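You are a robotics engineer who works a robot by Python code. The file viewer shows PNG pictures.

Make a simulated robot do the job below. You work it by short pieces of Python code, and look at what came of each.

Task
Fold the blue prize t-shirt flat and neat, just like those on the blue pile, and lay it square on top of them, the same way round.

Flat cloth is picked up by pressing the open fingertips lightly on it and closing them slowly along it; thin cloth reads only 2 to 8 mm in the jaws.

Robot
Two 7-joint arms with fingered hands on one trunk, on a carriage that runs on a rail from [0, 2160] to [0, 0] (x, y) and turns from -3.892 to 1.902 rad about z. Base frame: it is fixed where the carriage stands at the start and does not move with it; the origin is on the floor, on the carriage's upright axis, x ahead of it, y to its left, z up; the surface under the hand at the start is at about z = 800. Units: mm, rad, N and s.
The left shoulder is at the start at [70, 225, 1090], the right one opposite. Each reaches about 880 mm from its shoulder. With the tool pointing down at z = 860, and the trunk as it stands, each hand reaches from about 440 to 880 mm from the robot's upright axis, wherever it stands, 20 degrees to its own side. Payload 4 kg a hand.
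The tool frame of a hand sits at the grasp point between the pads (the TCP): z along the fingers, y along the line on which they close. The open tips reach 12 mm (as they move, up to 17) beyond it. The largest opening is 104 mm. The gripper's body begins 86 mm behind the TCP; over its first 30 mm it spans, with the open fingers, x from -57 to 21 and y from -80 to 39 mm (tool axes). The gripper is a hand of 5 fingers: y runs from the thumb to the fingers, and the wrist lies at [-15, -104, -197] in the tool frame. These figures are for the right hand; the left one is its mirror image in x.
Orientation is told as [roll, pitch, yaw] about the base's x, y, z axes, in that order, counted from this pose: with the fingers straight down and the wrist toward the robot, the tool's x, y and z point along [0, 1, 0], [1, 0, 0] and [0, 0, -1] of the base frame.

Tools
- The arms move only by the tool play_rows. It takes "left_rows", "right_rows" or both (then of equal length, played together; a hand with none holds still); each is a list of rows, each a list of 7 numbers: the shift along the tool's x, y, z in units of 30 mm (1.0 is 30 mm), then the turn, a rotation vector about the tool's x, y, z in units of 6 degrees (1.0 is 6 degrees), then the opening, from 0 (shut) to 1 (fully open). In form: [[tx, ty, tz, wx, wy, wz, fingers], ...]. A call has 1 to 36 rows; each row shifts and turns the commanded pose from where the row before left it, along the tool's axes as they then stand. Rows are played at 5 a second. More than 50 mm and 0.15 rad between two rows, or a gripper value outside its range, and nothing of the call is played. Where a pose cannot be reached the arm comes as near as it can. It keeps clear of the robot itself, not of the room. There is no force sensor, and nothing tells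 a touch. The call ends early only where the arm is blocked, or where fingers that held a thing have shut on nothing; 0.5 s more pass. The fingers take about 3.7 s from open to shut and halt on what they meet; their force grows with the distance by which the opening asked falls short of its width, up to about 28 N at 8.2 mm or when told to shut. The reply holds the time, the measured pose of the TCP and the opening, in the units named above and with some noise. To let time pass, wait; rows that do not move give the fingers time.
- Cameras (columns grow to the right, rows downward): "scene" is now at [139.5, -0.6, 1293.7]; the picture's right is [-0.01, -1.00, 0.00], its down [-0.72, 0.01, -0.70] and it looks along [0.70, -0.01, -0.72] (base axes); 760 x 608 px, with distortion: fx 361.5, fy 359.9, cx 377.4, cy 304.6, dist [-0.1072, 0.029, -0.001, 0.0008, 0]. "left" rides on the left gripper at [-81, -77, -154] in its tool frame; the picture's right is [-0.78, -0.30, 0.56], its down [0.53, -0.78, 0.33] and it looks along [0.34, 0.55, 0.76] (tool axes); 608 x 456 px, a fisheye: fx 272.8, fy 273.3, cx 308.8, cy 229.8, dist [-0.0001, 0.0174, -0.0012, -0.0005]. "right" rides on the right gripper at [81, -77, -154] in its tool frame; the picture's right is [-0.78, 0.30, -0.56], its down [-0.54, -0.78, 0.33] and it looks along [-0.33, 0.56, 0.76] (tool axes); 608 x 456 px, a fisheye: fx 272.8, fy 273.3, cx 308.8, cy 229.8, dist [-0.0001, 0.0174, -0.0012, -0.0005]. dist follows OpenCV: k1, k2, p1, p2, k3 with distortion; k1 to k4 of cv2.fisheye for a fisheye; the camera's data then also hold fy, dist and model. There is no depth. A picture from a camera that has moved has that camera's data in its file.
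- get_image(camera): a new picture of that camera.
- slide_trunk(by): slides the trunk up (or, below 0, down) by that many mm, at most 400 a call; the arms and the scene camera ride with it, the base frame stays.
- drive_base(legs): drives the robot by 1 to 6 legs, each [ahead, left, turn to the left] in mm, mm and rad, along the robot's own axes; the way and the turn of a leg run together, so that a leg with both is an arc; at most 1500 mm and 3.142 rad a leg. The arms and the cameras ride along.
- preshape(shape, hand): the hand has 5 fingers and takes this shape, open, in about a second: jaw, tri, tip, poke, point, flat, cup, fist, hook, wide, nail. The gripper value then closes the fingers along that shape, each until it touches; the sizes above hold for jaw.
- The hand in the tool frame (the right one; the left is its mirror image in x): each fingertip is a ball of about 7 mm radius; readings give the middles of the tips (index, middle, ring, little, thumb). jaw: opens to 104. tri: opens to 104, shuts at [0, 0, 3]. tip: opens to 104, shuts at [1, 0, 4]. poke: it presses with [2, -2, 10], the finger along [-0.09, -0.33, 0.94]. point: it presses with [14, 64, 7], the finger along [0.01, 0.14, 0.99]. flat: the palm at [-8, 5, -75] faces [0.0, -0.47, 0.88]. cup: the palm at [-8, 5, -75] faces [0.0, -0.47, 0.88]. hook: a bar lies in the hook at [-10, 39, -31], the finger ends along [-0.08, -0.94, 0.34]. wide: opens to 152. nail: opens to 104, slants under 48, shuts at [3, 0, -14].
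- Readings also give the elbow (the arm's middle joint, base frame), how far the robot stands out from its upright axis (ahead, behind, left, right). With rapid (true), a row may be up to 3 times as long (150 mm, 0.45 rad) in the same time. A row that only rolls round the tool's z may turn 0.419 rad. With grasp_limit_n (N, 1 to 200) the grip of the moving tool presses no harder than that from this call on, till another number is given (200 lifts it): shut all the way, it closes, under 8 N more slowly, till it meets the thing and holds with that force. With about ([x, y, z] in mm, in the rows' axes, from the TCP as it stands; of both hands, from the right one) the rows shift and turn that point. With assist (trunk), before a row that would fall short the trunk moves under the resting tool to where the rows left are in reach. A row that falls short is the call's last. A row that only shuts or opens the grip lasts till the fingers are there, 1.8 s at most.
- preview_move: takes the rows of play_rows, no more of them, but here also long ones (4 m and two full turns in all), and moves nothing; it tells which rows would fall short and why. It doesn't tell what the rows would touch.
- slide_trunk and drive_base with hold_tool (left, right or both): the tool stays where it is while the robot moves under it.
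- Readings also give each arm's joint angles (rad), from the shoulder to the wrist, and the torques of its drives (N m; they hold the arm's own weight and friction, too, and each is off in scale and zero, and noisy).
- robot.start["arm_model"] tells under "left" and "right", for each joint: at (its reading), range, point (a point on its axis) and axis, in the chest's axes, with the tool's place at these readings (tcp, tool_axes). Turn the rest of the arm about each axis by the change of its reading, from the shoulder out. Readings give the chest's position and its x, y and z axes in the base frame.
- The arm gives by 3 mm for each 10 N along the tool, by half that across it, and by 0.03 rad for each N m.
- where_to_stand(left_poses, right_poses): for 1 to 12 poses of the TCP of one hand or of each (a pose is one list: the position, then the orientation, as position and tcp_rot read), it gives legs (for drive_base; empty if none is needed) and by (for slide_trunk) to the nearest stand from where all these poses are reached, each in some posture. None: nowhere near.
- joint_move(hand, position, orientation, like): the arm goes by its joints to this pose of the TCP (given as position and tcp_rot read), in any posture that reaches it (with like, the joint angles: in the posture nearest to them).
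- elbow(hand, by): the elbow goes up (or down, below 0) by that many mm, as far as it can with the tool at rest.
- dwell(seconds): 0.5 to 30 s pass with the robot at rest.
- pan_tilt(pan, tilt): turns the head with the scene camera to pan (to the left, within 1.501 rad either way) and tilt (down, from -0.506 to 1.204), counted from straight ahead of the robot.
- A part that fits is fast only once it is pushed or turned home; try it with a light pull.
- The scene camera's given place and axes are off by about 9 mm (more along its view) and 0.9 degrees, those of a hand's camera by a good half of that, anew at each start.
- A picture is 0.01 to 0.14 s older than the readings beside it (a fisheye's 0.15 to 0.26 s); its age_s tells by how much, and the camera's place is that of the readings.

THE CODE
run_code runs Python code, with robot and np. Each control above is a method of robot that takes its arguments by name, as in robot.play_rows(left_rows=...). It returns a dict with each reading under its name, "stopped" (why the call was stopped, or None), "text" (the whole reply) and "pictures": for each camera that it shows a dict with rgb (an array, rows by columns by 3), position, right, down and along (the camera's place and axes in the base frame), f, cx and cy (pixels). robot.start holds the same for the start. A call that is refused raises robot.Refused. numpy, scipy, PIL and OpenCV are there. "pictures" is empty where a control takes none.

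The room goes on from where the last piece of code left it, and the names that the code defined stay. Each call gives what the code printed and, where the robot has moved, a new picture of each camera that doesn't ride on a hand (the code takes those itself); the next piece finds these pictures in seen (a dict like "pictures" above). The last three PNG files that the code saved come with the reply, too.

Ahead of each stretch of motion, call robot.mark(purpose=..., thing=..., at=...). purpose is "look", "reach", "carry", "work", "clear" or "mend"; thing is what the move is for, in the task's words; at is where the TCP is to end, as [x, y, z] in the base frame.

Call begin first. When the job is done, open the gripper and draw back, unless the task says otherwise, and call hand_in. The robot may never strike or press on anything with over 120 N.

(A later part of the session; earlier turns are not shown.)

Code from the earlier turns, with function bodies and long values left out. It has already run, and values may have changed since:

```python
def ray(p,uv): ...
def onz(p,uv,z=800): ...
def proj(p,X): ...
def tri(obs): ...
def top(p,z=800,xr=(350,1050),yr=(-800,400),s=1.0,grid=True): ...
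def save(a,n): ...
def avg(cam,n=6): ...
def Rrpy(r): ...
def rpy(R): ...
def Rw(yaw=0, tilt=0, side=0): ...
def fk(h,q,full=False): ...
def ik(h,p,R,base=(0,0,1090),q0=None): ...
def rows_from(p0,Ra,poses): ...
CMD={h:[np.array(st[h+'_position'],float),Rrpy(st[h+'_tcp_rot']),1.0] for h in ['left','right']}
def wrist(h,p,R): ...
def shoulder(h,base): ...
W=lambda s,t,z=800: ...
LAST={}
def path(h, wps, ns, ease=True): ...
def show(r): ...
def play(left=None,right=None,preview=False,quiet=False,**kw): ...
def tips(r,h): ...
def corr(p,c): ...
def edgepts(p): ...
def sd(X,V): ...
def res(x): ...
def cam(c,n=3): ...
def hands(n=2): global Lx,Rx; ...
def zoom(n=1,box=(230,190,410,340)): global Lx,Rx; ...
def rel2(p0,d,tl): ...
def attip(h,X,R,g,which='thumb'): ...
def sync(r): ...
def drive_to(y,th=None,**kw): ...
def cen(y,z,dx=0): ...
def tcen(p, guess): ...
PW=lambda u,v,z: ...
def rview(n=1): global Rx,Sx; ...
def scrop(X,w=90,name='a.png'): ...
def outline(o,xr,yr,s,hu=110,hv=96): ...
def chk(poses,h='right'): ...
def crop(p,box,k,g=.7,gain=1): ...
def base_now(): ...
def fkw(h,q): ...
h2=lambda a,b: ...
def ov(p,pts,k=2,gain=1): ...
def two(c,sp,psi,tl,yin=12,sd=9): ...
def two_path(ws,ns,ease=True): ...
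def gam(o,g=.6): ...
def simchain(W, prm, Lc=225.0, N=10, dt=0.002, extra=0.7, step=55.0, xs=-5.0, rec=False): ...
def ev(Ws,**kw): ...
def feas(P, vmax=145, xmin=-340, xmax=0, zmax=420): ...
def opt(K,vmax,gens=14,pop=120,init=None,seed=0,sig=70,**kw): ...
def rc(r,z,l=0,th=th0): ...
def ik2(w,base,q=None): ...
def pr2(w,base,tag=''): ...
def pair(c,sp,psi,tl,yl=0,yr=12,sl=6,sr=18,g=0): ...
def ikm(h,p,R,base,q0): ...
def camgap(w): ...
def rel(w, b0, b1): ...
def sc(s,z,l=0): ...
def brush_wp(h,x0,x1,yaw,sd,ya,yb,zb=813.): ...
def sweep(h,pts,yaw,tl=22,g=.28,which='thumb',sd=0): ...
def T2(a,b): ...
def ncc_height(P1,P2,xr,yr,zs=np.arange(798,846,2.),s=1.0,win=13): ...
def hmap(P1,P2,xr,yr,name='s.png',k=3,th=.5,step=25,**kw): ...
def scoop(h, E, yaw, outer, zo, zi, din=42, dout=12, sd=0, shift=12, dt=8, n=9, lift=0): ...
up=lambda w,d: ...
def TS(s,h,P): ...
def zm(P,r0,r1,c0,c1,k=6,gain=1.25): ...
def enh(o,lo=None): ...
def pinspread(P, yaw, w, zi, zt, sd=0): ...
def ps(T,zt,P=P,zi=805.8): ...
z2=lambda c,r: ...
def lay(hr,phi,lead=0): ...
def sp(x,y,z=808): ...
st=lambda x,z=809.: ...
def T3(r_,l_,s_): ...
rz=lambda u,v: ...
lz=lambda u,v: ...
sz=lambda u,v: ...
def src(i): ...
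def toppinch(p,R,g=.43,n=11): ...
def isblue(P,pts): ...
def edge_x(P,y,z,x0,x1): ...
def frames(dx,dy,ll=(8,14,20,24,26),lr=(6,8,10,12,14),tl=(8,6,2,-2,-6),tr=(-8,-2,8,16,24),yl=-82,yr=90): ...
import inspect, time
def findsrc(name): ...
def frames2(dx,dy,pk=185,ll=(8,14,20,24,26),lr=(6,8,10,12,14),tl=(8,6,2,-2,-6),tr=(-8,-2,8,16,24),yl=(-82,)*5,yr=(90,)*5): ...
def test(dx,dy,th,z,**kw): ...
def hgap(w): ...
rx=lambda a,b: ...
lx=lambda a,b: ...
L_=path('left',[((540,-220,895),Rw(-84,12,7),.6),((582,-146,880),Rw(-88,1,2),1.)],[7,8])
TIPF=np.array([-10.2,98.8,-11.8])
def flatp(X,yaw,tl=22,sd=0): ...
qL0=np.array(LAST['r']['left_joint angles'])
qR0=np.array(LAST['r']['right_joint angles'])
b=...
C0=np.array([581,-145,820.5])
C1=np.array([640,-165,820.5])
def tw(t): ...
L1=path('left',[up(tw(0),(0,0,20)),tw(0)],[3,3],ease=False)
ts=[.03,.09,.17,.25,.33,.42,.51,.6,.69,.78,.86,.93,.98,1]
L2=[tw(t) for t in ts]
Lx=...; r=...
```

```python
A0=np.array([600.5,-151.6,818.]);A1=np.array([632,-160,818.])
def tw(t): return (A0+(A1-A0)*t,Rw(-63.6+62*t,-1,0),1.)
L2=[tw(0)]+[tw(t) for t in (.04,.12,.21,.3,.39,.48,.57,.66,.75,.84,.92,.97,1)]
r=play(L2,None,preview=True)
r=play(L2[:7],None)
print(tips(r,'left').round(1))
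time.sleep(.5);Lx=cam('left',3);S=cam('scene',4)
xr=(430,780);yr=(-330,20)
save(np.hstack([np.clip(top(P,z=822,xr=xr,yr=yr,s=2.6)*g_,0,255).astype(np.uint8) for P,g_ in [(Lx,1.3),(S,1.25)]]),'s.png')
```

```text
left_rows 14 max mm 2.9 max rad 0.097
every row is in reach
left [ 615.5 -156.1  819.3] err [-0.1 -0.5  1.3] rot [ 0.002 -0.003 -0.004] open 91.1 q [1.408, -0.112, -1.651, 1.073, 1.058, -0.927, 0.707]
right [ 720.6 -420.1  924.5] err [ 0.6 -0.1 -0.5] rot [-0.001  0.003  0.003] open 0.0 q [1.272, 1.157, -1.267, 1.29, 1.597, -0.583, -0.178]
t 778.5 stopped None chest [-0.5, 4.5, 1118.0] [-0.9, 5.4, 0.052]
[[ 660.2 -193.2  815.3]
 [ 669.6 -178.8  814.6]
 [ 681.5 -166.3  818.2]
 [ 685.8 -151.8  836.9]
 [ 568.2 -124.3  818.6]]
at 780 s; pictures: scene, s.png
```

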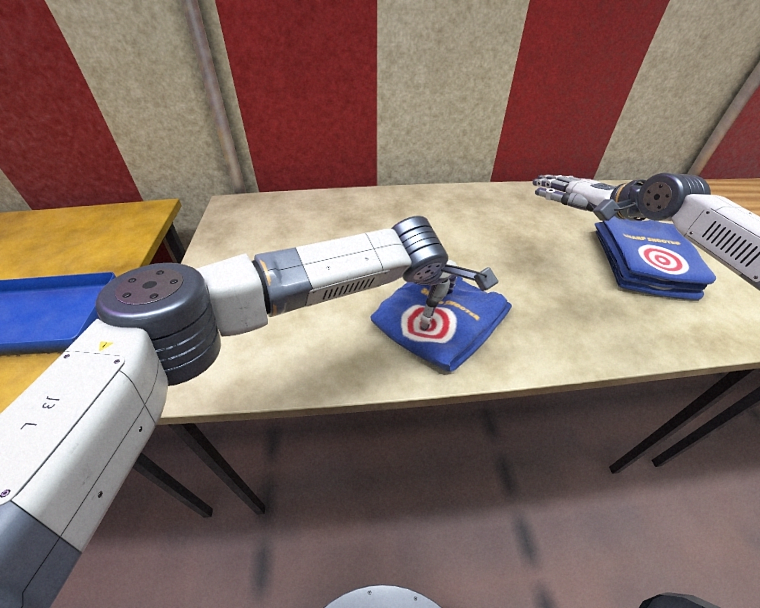

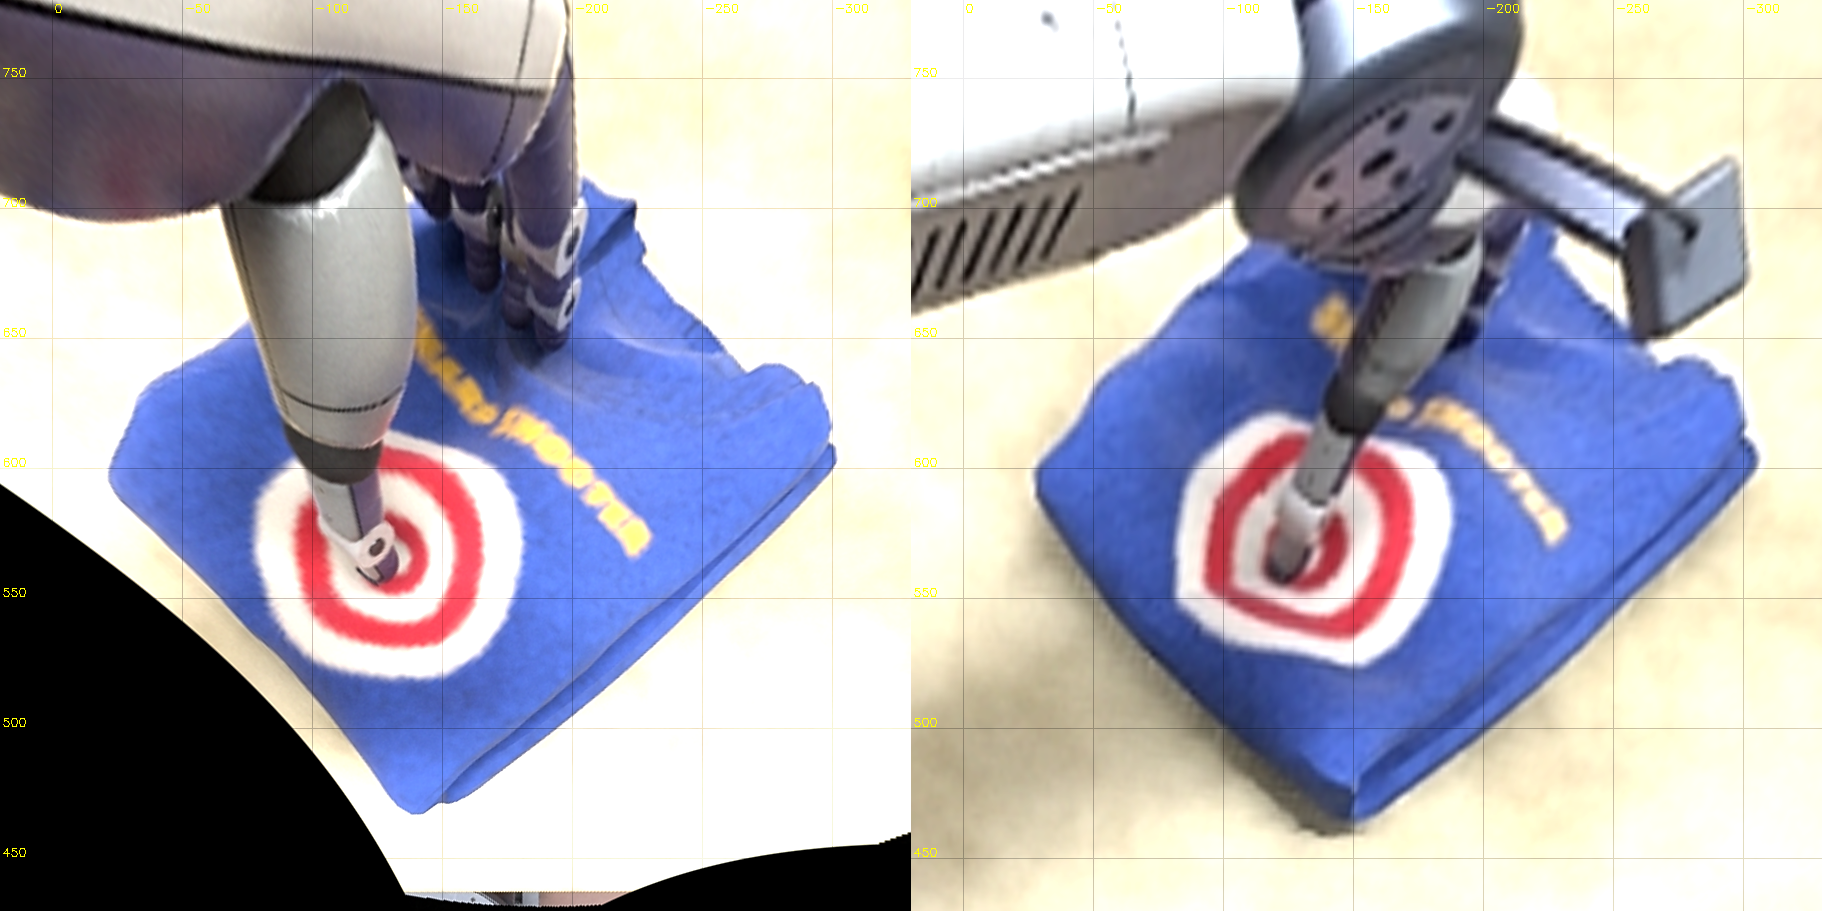

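```python
r=play(L2[7:],None,quiet=True)
e=L2[-1]
L3=path('left',[up(e,(0,0,40)),((590,-60,915),Rw(-8,8,0),.8),((520,120,950),Rw(-12,16,0),.5)],[3,4,6])
r=play(L3,None,preview=True)
if 'every row' in r['text']:
    robot.mark(purpose='clear',thing='folded blue prize t-shirt',at=[520,120,950])
    r=play(L3,None)
    time.sleep(.5);Lx=cam('left',3);S=cam('scene',6)
    xr=(450,800);yr=(-330,0)
    save(np.clip(top(S,z=822,xr=xr,yr=yr,s=3)*1.2,0,255).astype(np.uint8),'s.png')
```

```text
left_rows 13 max mm 43.0 max rad 0.054
every row is in reach
left [519.5 119.7 949.9] err [-0.5 -0.3 -0.1] rot [-0.002  0.002  0.001] open 51.9 q [1.55, 0.808, -1.571, 2.251, 0.665, -1.262, 1.332]
right [ 721.  -420.5  923.9] err [ 1.  -0.5 -1.1] rot [-0.001  0.003  0.003] open 0.0 q [1.274, 1.157, -1.267, 1.29, 1.597, -0.585, -0.178]
t 787.7 stopped None chest [0.0, 4.1, 1117.2] [-0.9, 5.4, 0.052]
at 788 s; pictures: scene, s.png
```

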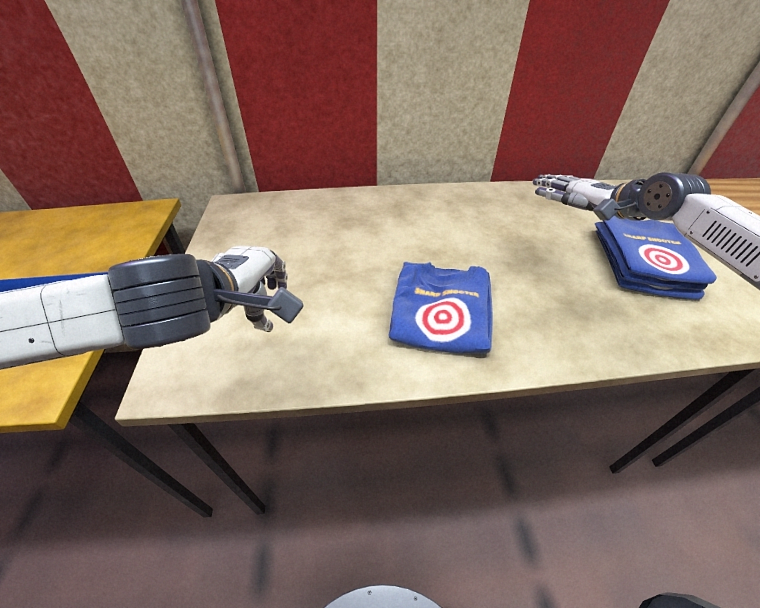

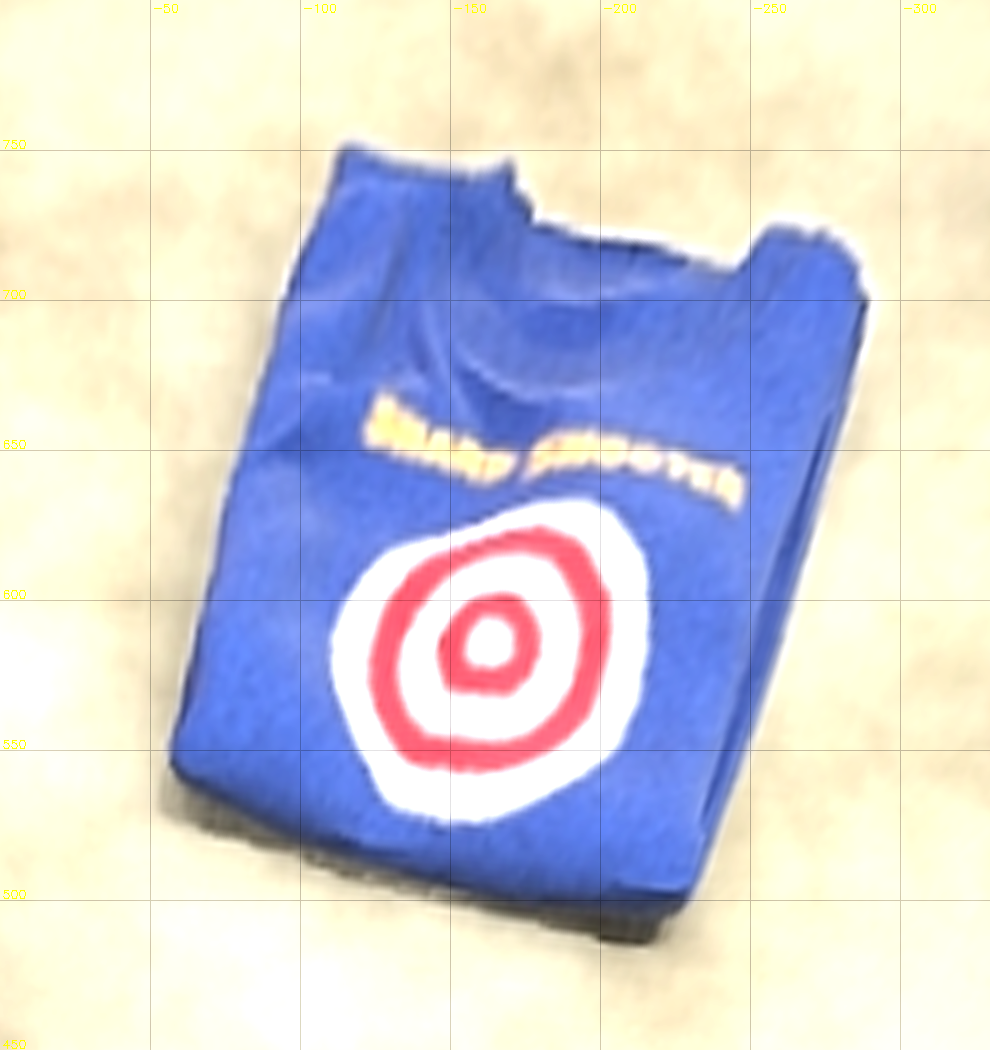

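```python
qR0=np.array(LAST['r']['right_joint angles'])
seq=[flatp((614,-170,816),-14),flatp((780,-345,816),-17),flatp((958,-534,816),-20),(np.array([862,-585,820.]),Rw(-18,18,0),0),(np.array([862,-585,818.]),Rw(-18,30,0),0),(np.array([830,-620,890.]),Rw(-14,30,0),0),(np.array([609,-742,885.]),Rw(-10,30,0),0),(np.array([600,-745,868.]),Rw(-14,45,0),0),flatp((760,-705,872),-35)]
for th,z in [(.4,1085),(.5,1085),(.5,1040),(.58,1060)]:
    b=(5,th,z);q=qR0;s=''
    for p,R,_ in seq:
        q,e,m,j=ikm('right',p,R,b,q);s+=f' ({e:.0f},{m:.2f},j{j},{np.linalg.norm(wrist("right",p,R)-shoulder("right",b)):.0f})'
    print(th,z,s)
```

```text
0.4 1085  (0,0.12,j4,280) (0,0.66,j4,430) (0,0.47,j4,650) (13,0.09,j4,677) (0,0.31,j4,658) (0,0.51,j4,647) (0,0.83,j4,617) (0,0.93,j4,603) (0,1.03,j6,564)
0.5 1085  (0,0.07,j4,264) (0,0.62,j4,419) (0,0.57,j4,642) (9,0.10,j4,673) (7,0.01,j4,653) (13,0.01,j4,645) (26,0.01,j4,624) (36,0.01,j4,611) (79,0.01,j4,564)
0.5 1040  (8,0.01,j4,237) (0,0.56,j4,402) (0,0.61,j3,631) (4,0.11,j4,667) (0,0.51,j5,645) (0,0.59,j4,641) (0,0.50,j2,620) (0,0.34,j2,601) (0,0.45,j1,556)
0.58 1060  (9,0.01,j4,236) (0,0.56,j4,402) (0,0.54,j3,632) (5,0.11,j4,667) (0,0.45,j5,647) (0,0.44,j5,643) (0,0.43,j2,629) (0,0.27,j2,614) (0,0.44,j2,561)
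at 788 s; pictures: none, as the robot has not moved
```

```python
robot.mark(purpose='reach',thing='folded blue prize t-shirt (stand to reach the blue pile)',at=[721,-420,924])
r=robot.drive_base(legs=[[0,0,0.41]],hold_tool='right');sync(r)
CMD['right'][2]=1.
robot.pan_tilt(pan=-0.95,tilt=0.68)
time.sleep(.4);S=cam('scene',5)
hv=flatp((616,-170,865),-14);p0=flatp((616,-170,816),-14);p1=flatp((790,-355,816),-19);p2=flatp((951,-553,816),-26)
R_=path('right',[flatp((720,-250,930),-2),hv,p0,p1,p2],[6,5,3,8,8])
r=play(None,R_,preview=True)
```

```text
left [430.9 316.7 949.5] err [0. 0. 0.] rot [0. 0. 0.] open 52.2 q [1.548, 0.806, -1.573, 2.251, 0.661, -1.262, 1.332]
right [ 720.6 -421.2  924.2] err [0. 0. 0.] rot [0. 0. 0.] open 0.0 q [1.176, 1.841, -1.442, 1.496, 2.075, -0.363, -0.445]
t 791.6 stopped None chest [-0.0, 4.2, 1118.1] [1.2, 1.9, 0.462]
right_rows 30 max mm 43.6 max rad 0.053
every row is in reach
at 793 s; pictures: scene
```

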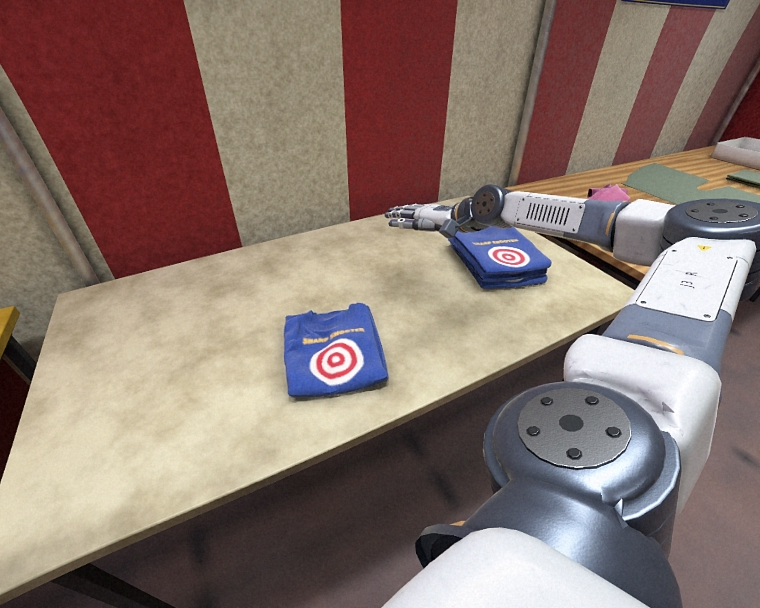

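```python
print(LAST['r']['right_fingertips'])
p0=flatp((618,-170,817),-14)
R_=path('right',[flatp((700,-260,925),-2),flatp((620,-171,862),-14),p0],[7,5,4])
robot.mark(purpose='reach',thing='folded blue prize t-shirt (to slide it beside the pile)',at=[float(v) for v in p0[0]])
r=play(None,R_)
print(tips(r,'right').round(1),r['right_elbow'],r['right_joint torques'])
time.sleep(.5);Rx=cam('right',3);S=cam('scene',4)
save(zm(Rx,0,456,0,608,2,1.4),'b.png');save(zm(S,250,450,230,460,5,1.25),'s.png')
```

```text
[[12.2, 95.8, -23.7], [-10.4, 105.6, -19.6], [-33.0, 97.4, -23.7], [-55.0, 76.2, -35.6], [40.3, 56.5, -46.9]]
left [430.9 316.7 949.6] err [0.  0.  0.1] rot [0.002 0.    0.001] open 52.2 q [1.548, 0.806, -1.571, 2.251, 0.663, -1.262, 1.332]
right [ 536.1 -138.6  769.5] err [0.2 0.4 0.5] rot [ 0.004 -0.004  0.   ] open 0.0 q [1.138, 1.234, -1.962, 2.344, -0.045, -1.689, 2.164]
t 797.0 stopped None chest [-0.0, 4.2, 1117.8] [1.2, 1.9, 0.462]
[[ 616.4 -146.3  827.7]
 [ 621.2 -170.8  827.5]
 [ 606.9 -190.5  828.1]
 [ 578.2 -206.1  831. ]
 [ 578.6 -108.4  834.9]] [406.0, -396.0, 1056.0] [9.04, 4.5, 4.57, 2.68, -0.79, -0.66, 0.04]
at 797 s; pictures: scene, b.png, s.png
```

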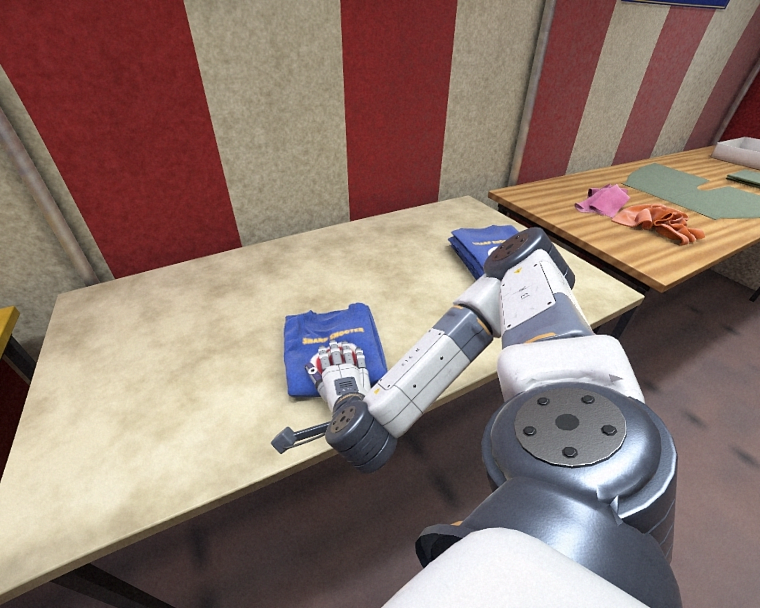

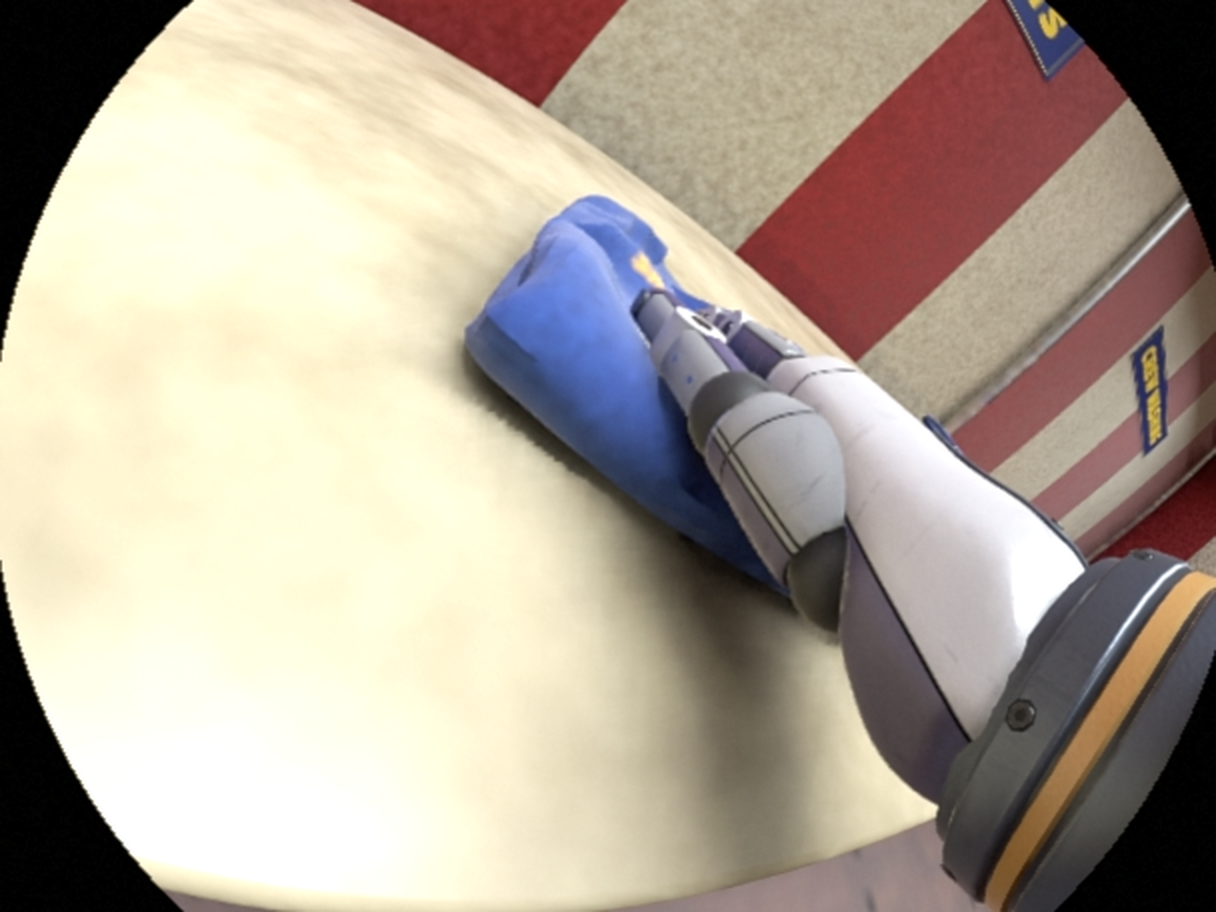

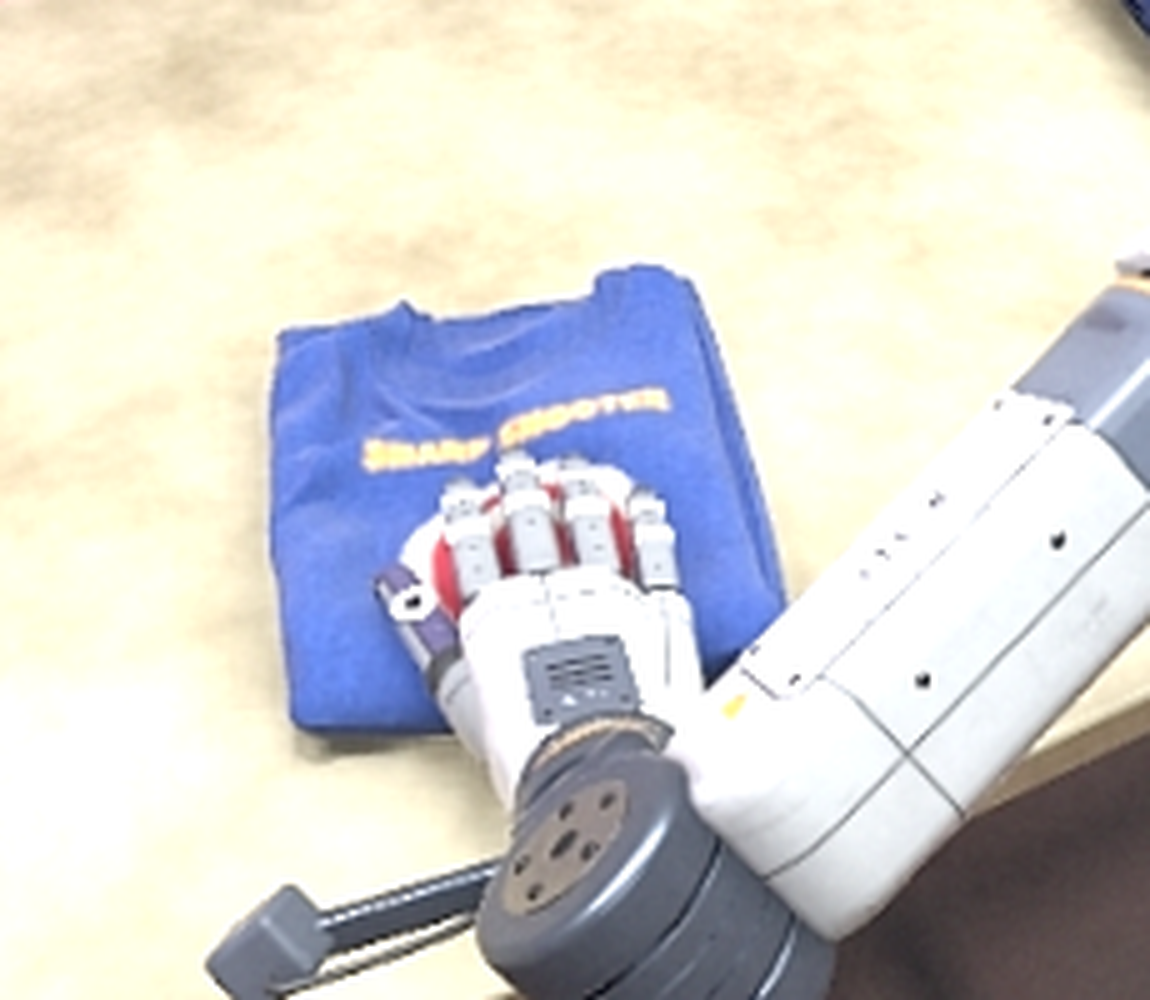

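```python
TIPF=np.array([-10.4,105.6,-19.6])
X0=np.array([621,-171,816.5]);X1=np.array([952,-552,816.5])
def ps(t,dz=0): return flatp(X0+(X1-X0)*t+[0,0,dz],-14-12*t)
R_=[ps(0,5),ps(0,1),ps(0)]+[ps(t) for t in (.015,.045,.085,.125,.165,.2)]
r=play(None,R_,preview=True)
if 'every row' in r['text']:
    robot.mark(purpose='carry',thing='folded blue prize t-shirt (slide it beside the pile)',at=[float(v) for v in ps(1)[0]])
    r=play(None,R_)
    print(tips(r,'right').round(1),r['right_elbow'],r['right_joint torques'])
    time.sleep(.5);Rx=cam('right',3);S=cam('scene',4)
    save(zm(Rx,0,456,0,608,2,1.4),'b.png');save(np.clip(top(S,z=822,xr=(500,860),yr=(-420,-60),s=2.8)*1.2,0,255).astype(np.uint8),'s.png')
```

```text
right_rows 9 max mm 19.9 max rad 0.008
every row is in reach
left [430.5 317.  949.6] err [-0.4  0.3  0.1] rot [0. 0. 0.] open 52.2 q [1.548, 0.806, -1.571, 2.251, 0.663, -1.262, 1.332]
right [ 603.3 -211.8  760.3] err [ 0.  -0.1  1.5] rot [-0.004 -0.002 -0.   ] open 0.0 q [1.143, 1.412, -1.901, 2.161, -0.026, -1.37, 2.1]
t 799.4 stopped None chest [-0.4, 4.5, 1117.8] [1.2, 1.9, 0.462]
[[ 683.3 -222.4  818.4]
 [ 688.  -248.3  819.5]
 [ 672.  -266.2  819.1]
 [ 642.6 -280.5  822.2]
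 [ 647.2 -182.9  825.4]] [368.0, -435.0, 1082.0] [7.92, 5.2, 4.43, 1.88, -0.26, -0.58, 0.15]
at 799 s; pictures: scene, b.png, s.png
```

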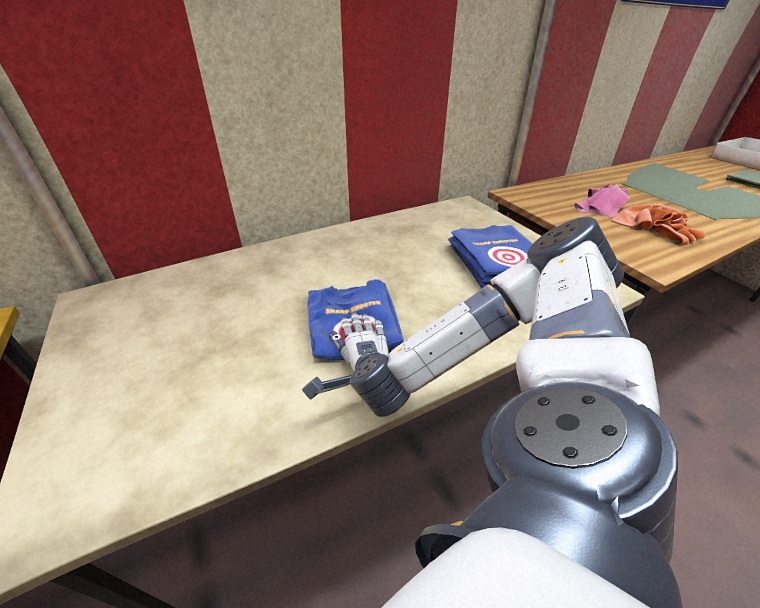

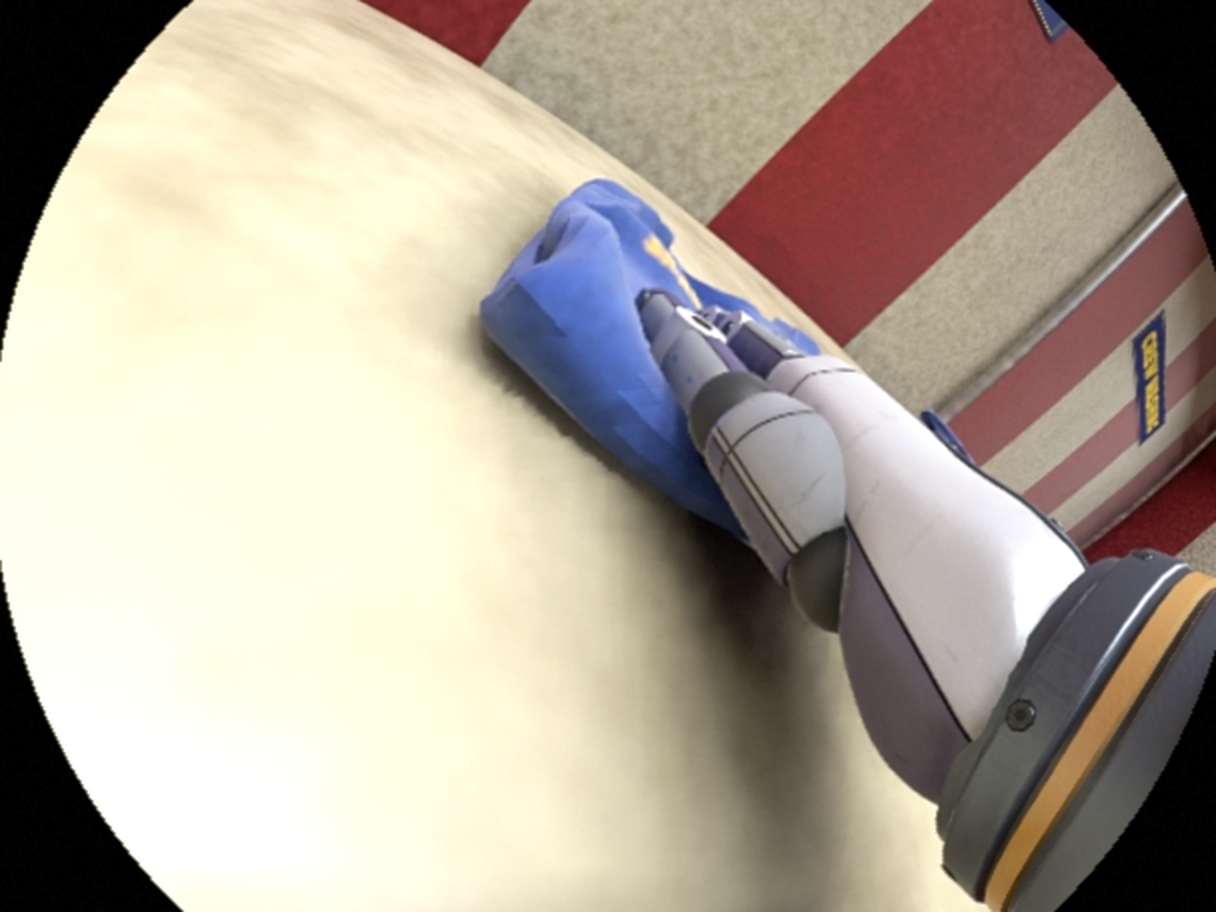

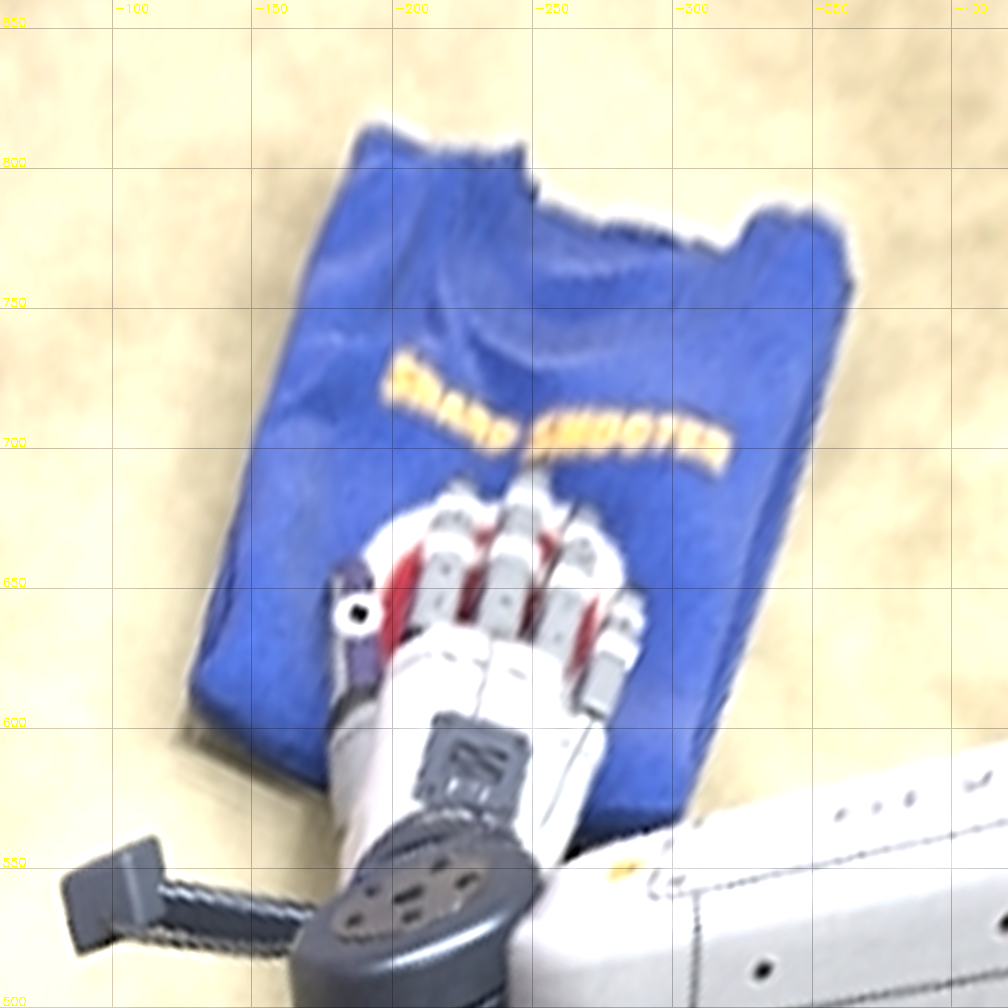

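```python
ts=np.r_[.22,np.linspace(.26,.84,13),.865,.875]
R_=[ps(t) for t in ts]
r=play(None,R_,preview=True)
if 'every row' in r['text']:
    r=play(None,R_)
    print(tips(r,'right').round(1),r['right_elbow'],r['right_joint torques'])
    time.sleep(.5);Rx=cam('right',3);S=cam('scene',6)
    save(zm(Rx,0,456,0,608,2,1.4),'b.png');save(np.clip(top(S,z=822,xr=(560,1160),yr=(-880,-330),s=1.9)*1.2,0,255).astype(np.uint8),'s.png')
```

```text
right_rows 16 max mm 24.1 max rad 0.01
every row is in reach
left [430.5 317.  949.6] err [-0.4  0.3  0.1] rot [0. 0. 0.] open 52.2 q [1.546, 0.806, -1.573, 2.251, 0.66, -1.262, 1.333]
right [ 832.  -457.1  760.6] err [-0.5  0.3  1.8] rot [-0.007 -0.004 -0.   ] open 0.0 q [1.257, 1.285, -1.929, 0.998, 0.33, -0.447, 1.84]
t 803.1 stopped None chest [-0.5, 4.6, 1118.9] [1.2, 1.9, 0.462]
[[ 909.5 -478.8  819. ]
 [ 910.2 -503.9  819.9]
 [ 892.1 -520.5  819.8]
 [ 861.  -530.5  822.8]
 [ 879.4 -434.5  825.8]] [401.0, -406.0, 1077.0] [11.5, 7.39, 4.64, -1.57, -0.12, -0.57, 0.09]
at 803 s; pictures: scene, b.png, s.png
```

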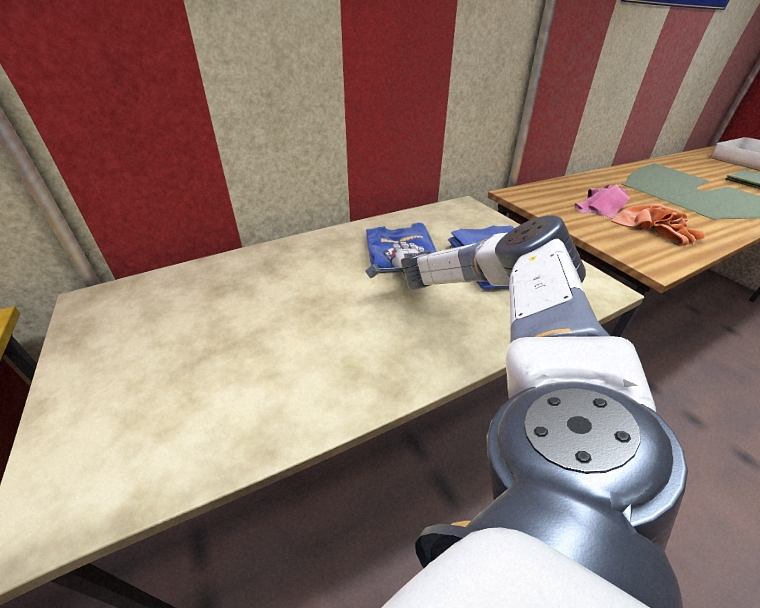

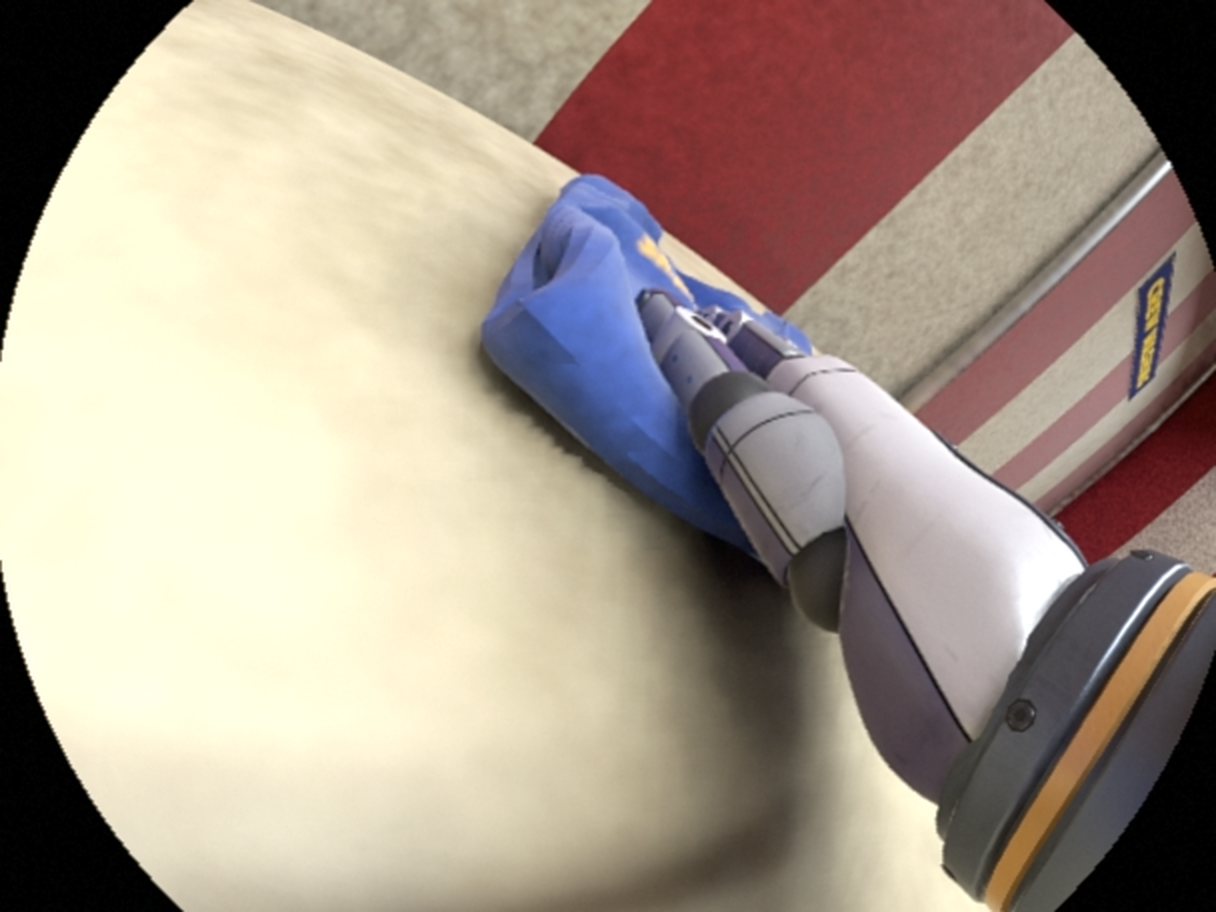

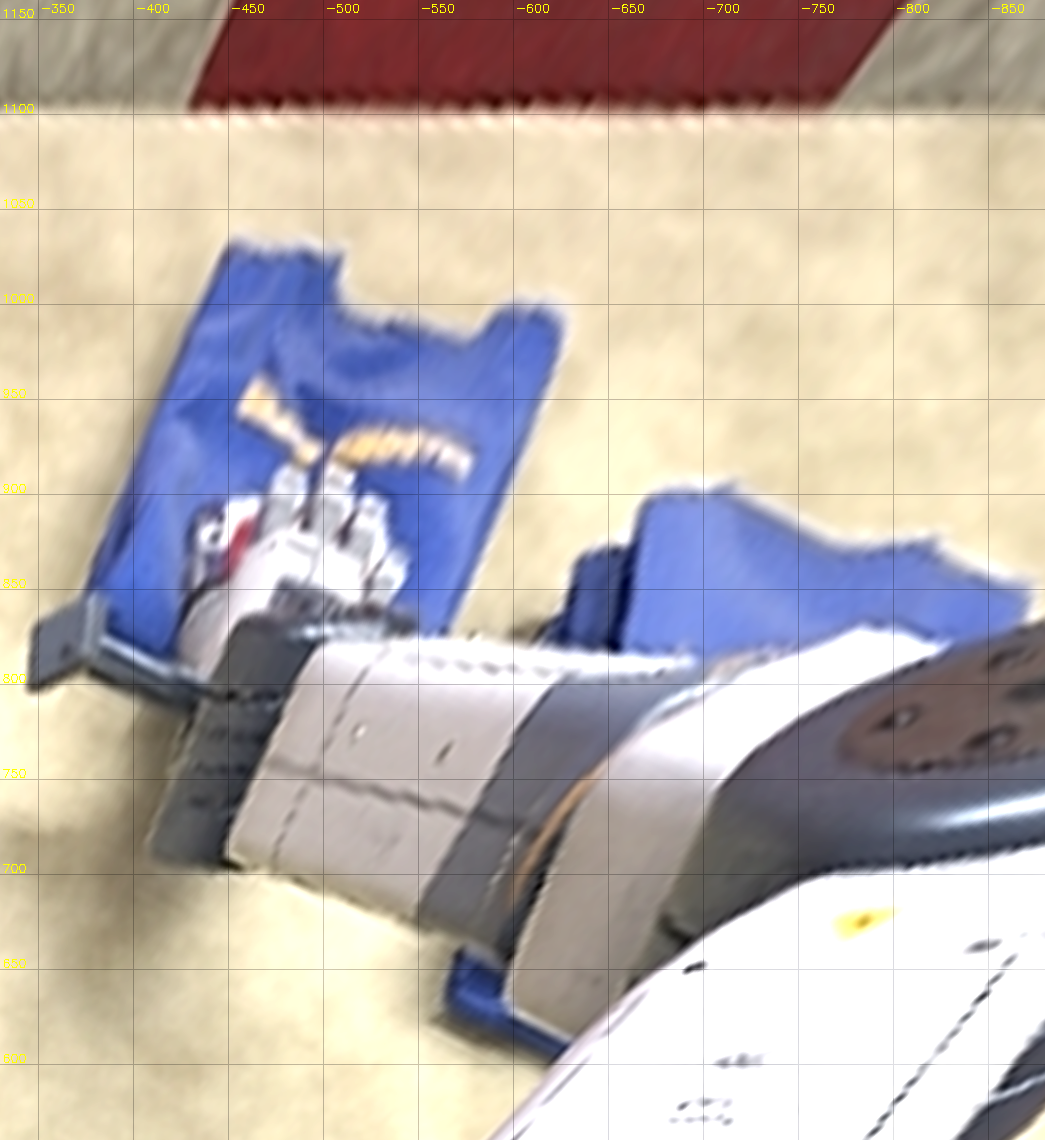

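```python
Xa=X0+(X1-X0)*.875;Xb=Xa+[40,-43,0]
R_=[flatp(Xa+(Xb-Xa)*t,-24.5-5.5*t) for t in (.12,.4,.68,.9,1)]
R2=[flatp(Xb+[0,0,8],-30),flatp(Xb+[-2,1,28],-30),flatp(Xb+[-14,7,55],-30,23),flatp(Xb+[-34,12,85],-30,24),flatp(Xb+[-52,14,112],-30,25),flatp(Xb+[-62,14,132],-30,26),flatp(Xb+[-65,14,140],-30,26)]
print(R2[-1][0])
r=play(None,R_+R2,preview=True)
if 'every row' in r['text']:
    r=play(None,R_,quiet=True)
    robot.mark(purpose='reach',thing='folded blue prize t-shirt (corner of its folded edge)',at=[float(v) for v in R2[-1][0]])
    r=play(None,R2)
    r=robot.preshape(shape='jaw',hand='right');LAST['r']=r
    time.sleep(1.);Rx=cam('right',5);S=cam('scene',6)
    save(zm(Rx,0,456,0,608,2,1.4),'b.png');save(np.clip(top(S,z=822,xr=(560,1160),yr=(-880,-330),s=1.9)*1.2,0,255).astype(np.uint8),'s.png')
    print(r['right_fingertips'],r['right_elbow'])
```

```text
[ 816.06918761 -481.20804739  892.59164359]
right_rows 12 max mm 34.6 max rad 0.027
every row is in reach
left [430.6 316.7 949.7] err [-0.3  0.   0.2] rot [0. 0. 0.] open 52.2 q [1.548, 0.806, -1.573, 2.251, 0.661, -1.262, 1.333]
right [ 815.4 -481.5  892.8] err [-0.7 -0.3  0.2] rot [ 0.001  0.002 -0.003] open 0.0 q [1.62, 1.515, -1.92, 1.288, 0.482, -0.717, 1.468]
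t 806.6 stopped None chest [-0.3, 4.1, 1118.4] [1.2, 1.9, 0.462]
[[5.9, 60.2, 2.0], [-11.3, 62.5, 4.0], [-28.4, 63.6, -1.2], [-44.4, 59.7, -20.8], [10.2, -53.3, 4.1]] [348.0, -452.0, 1113.0]
at 808 s; pictures: scene, b.png, s.png
```

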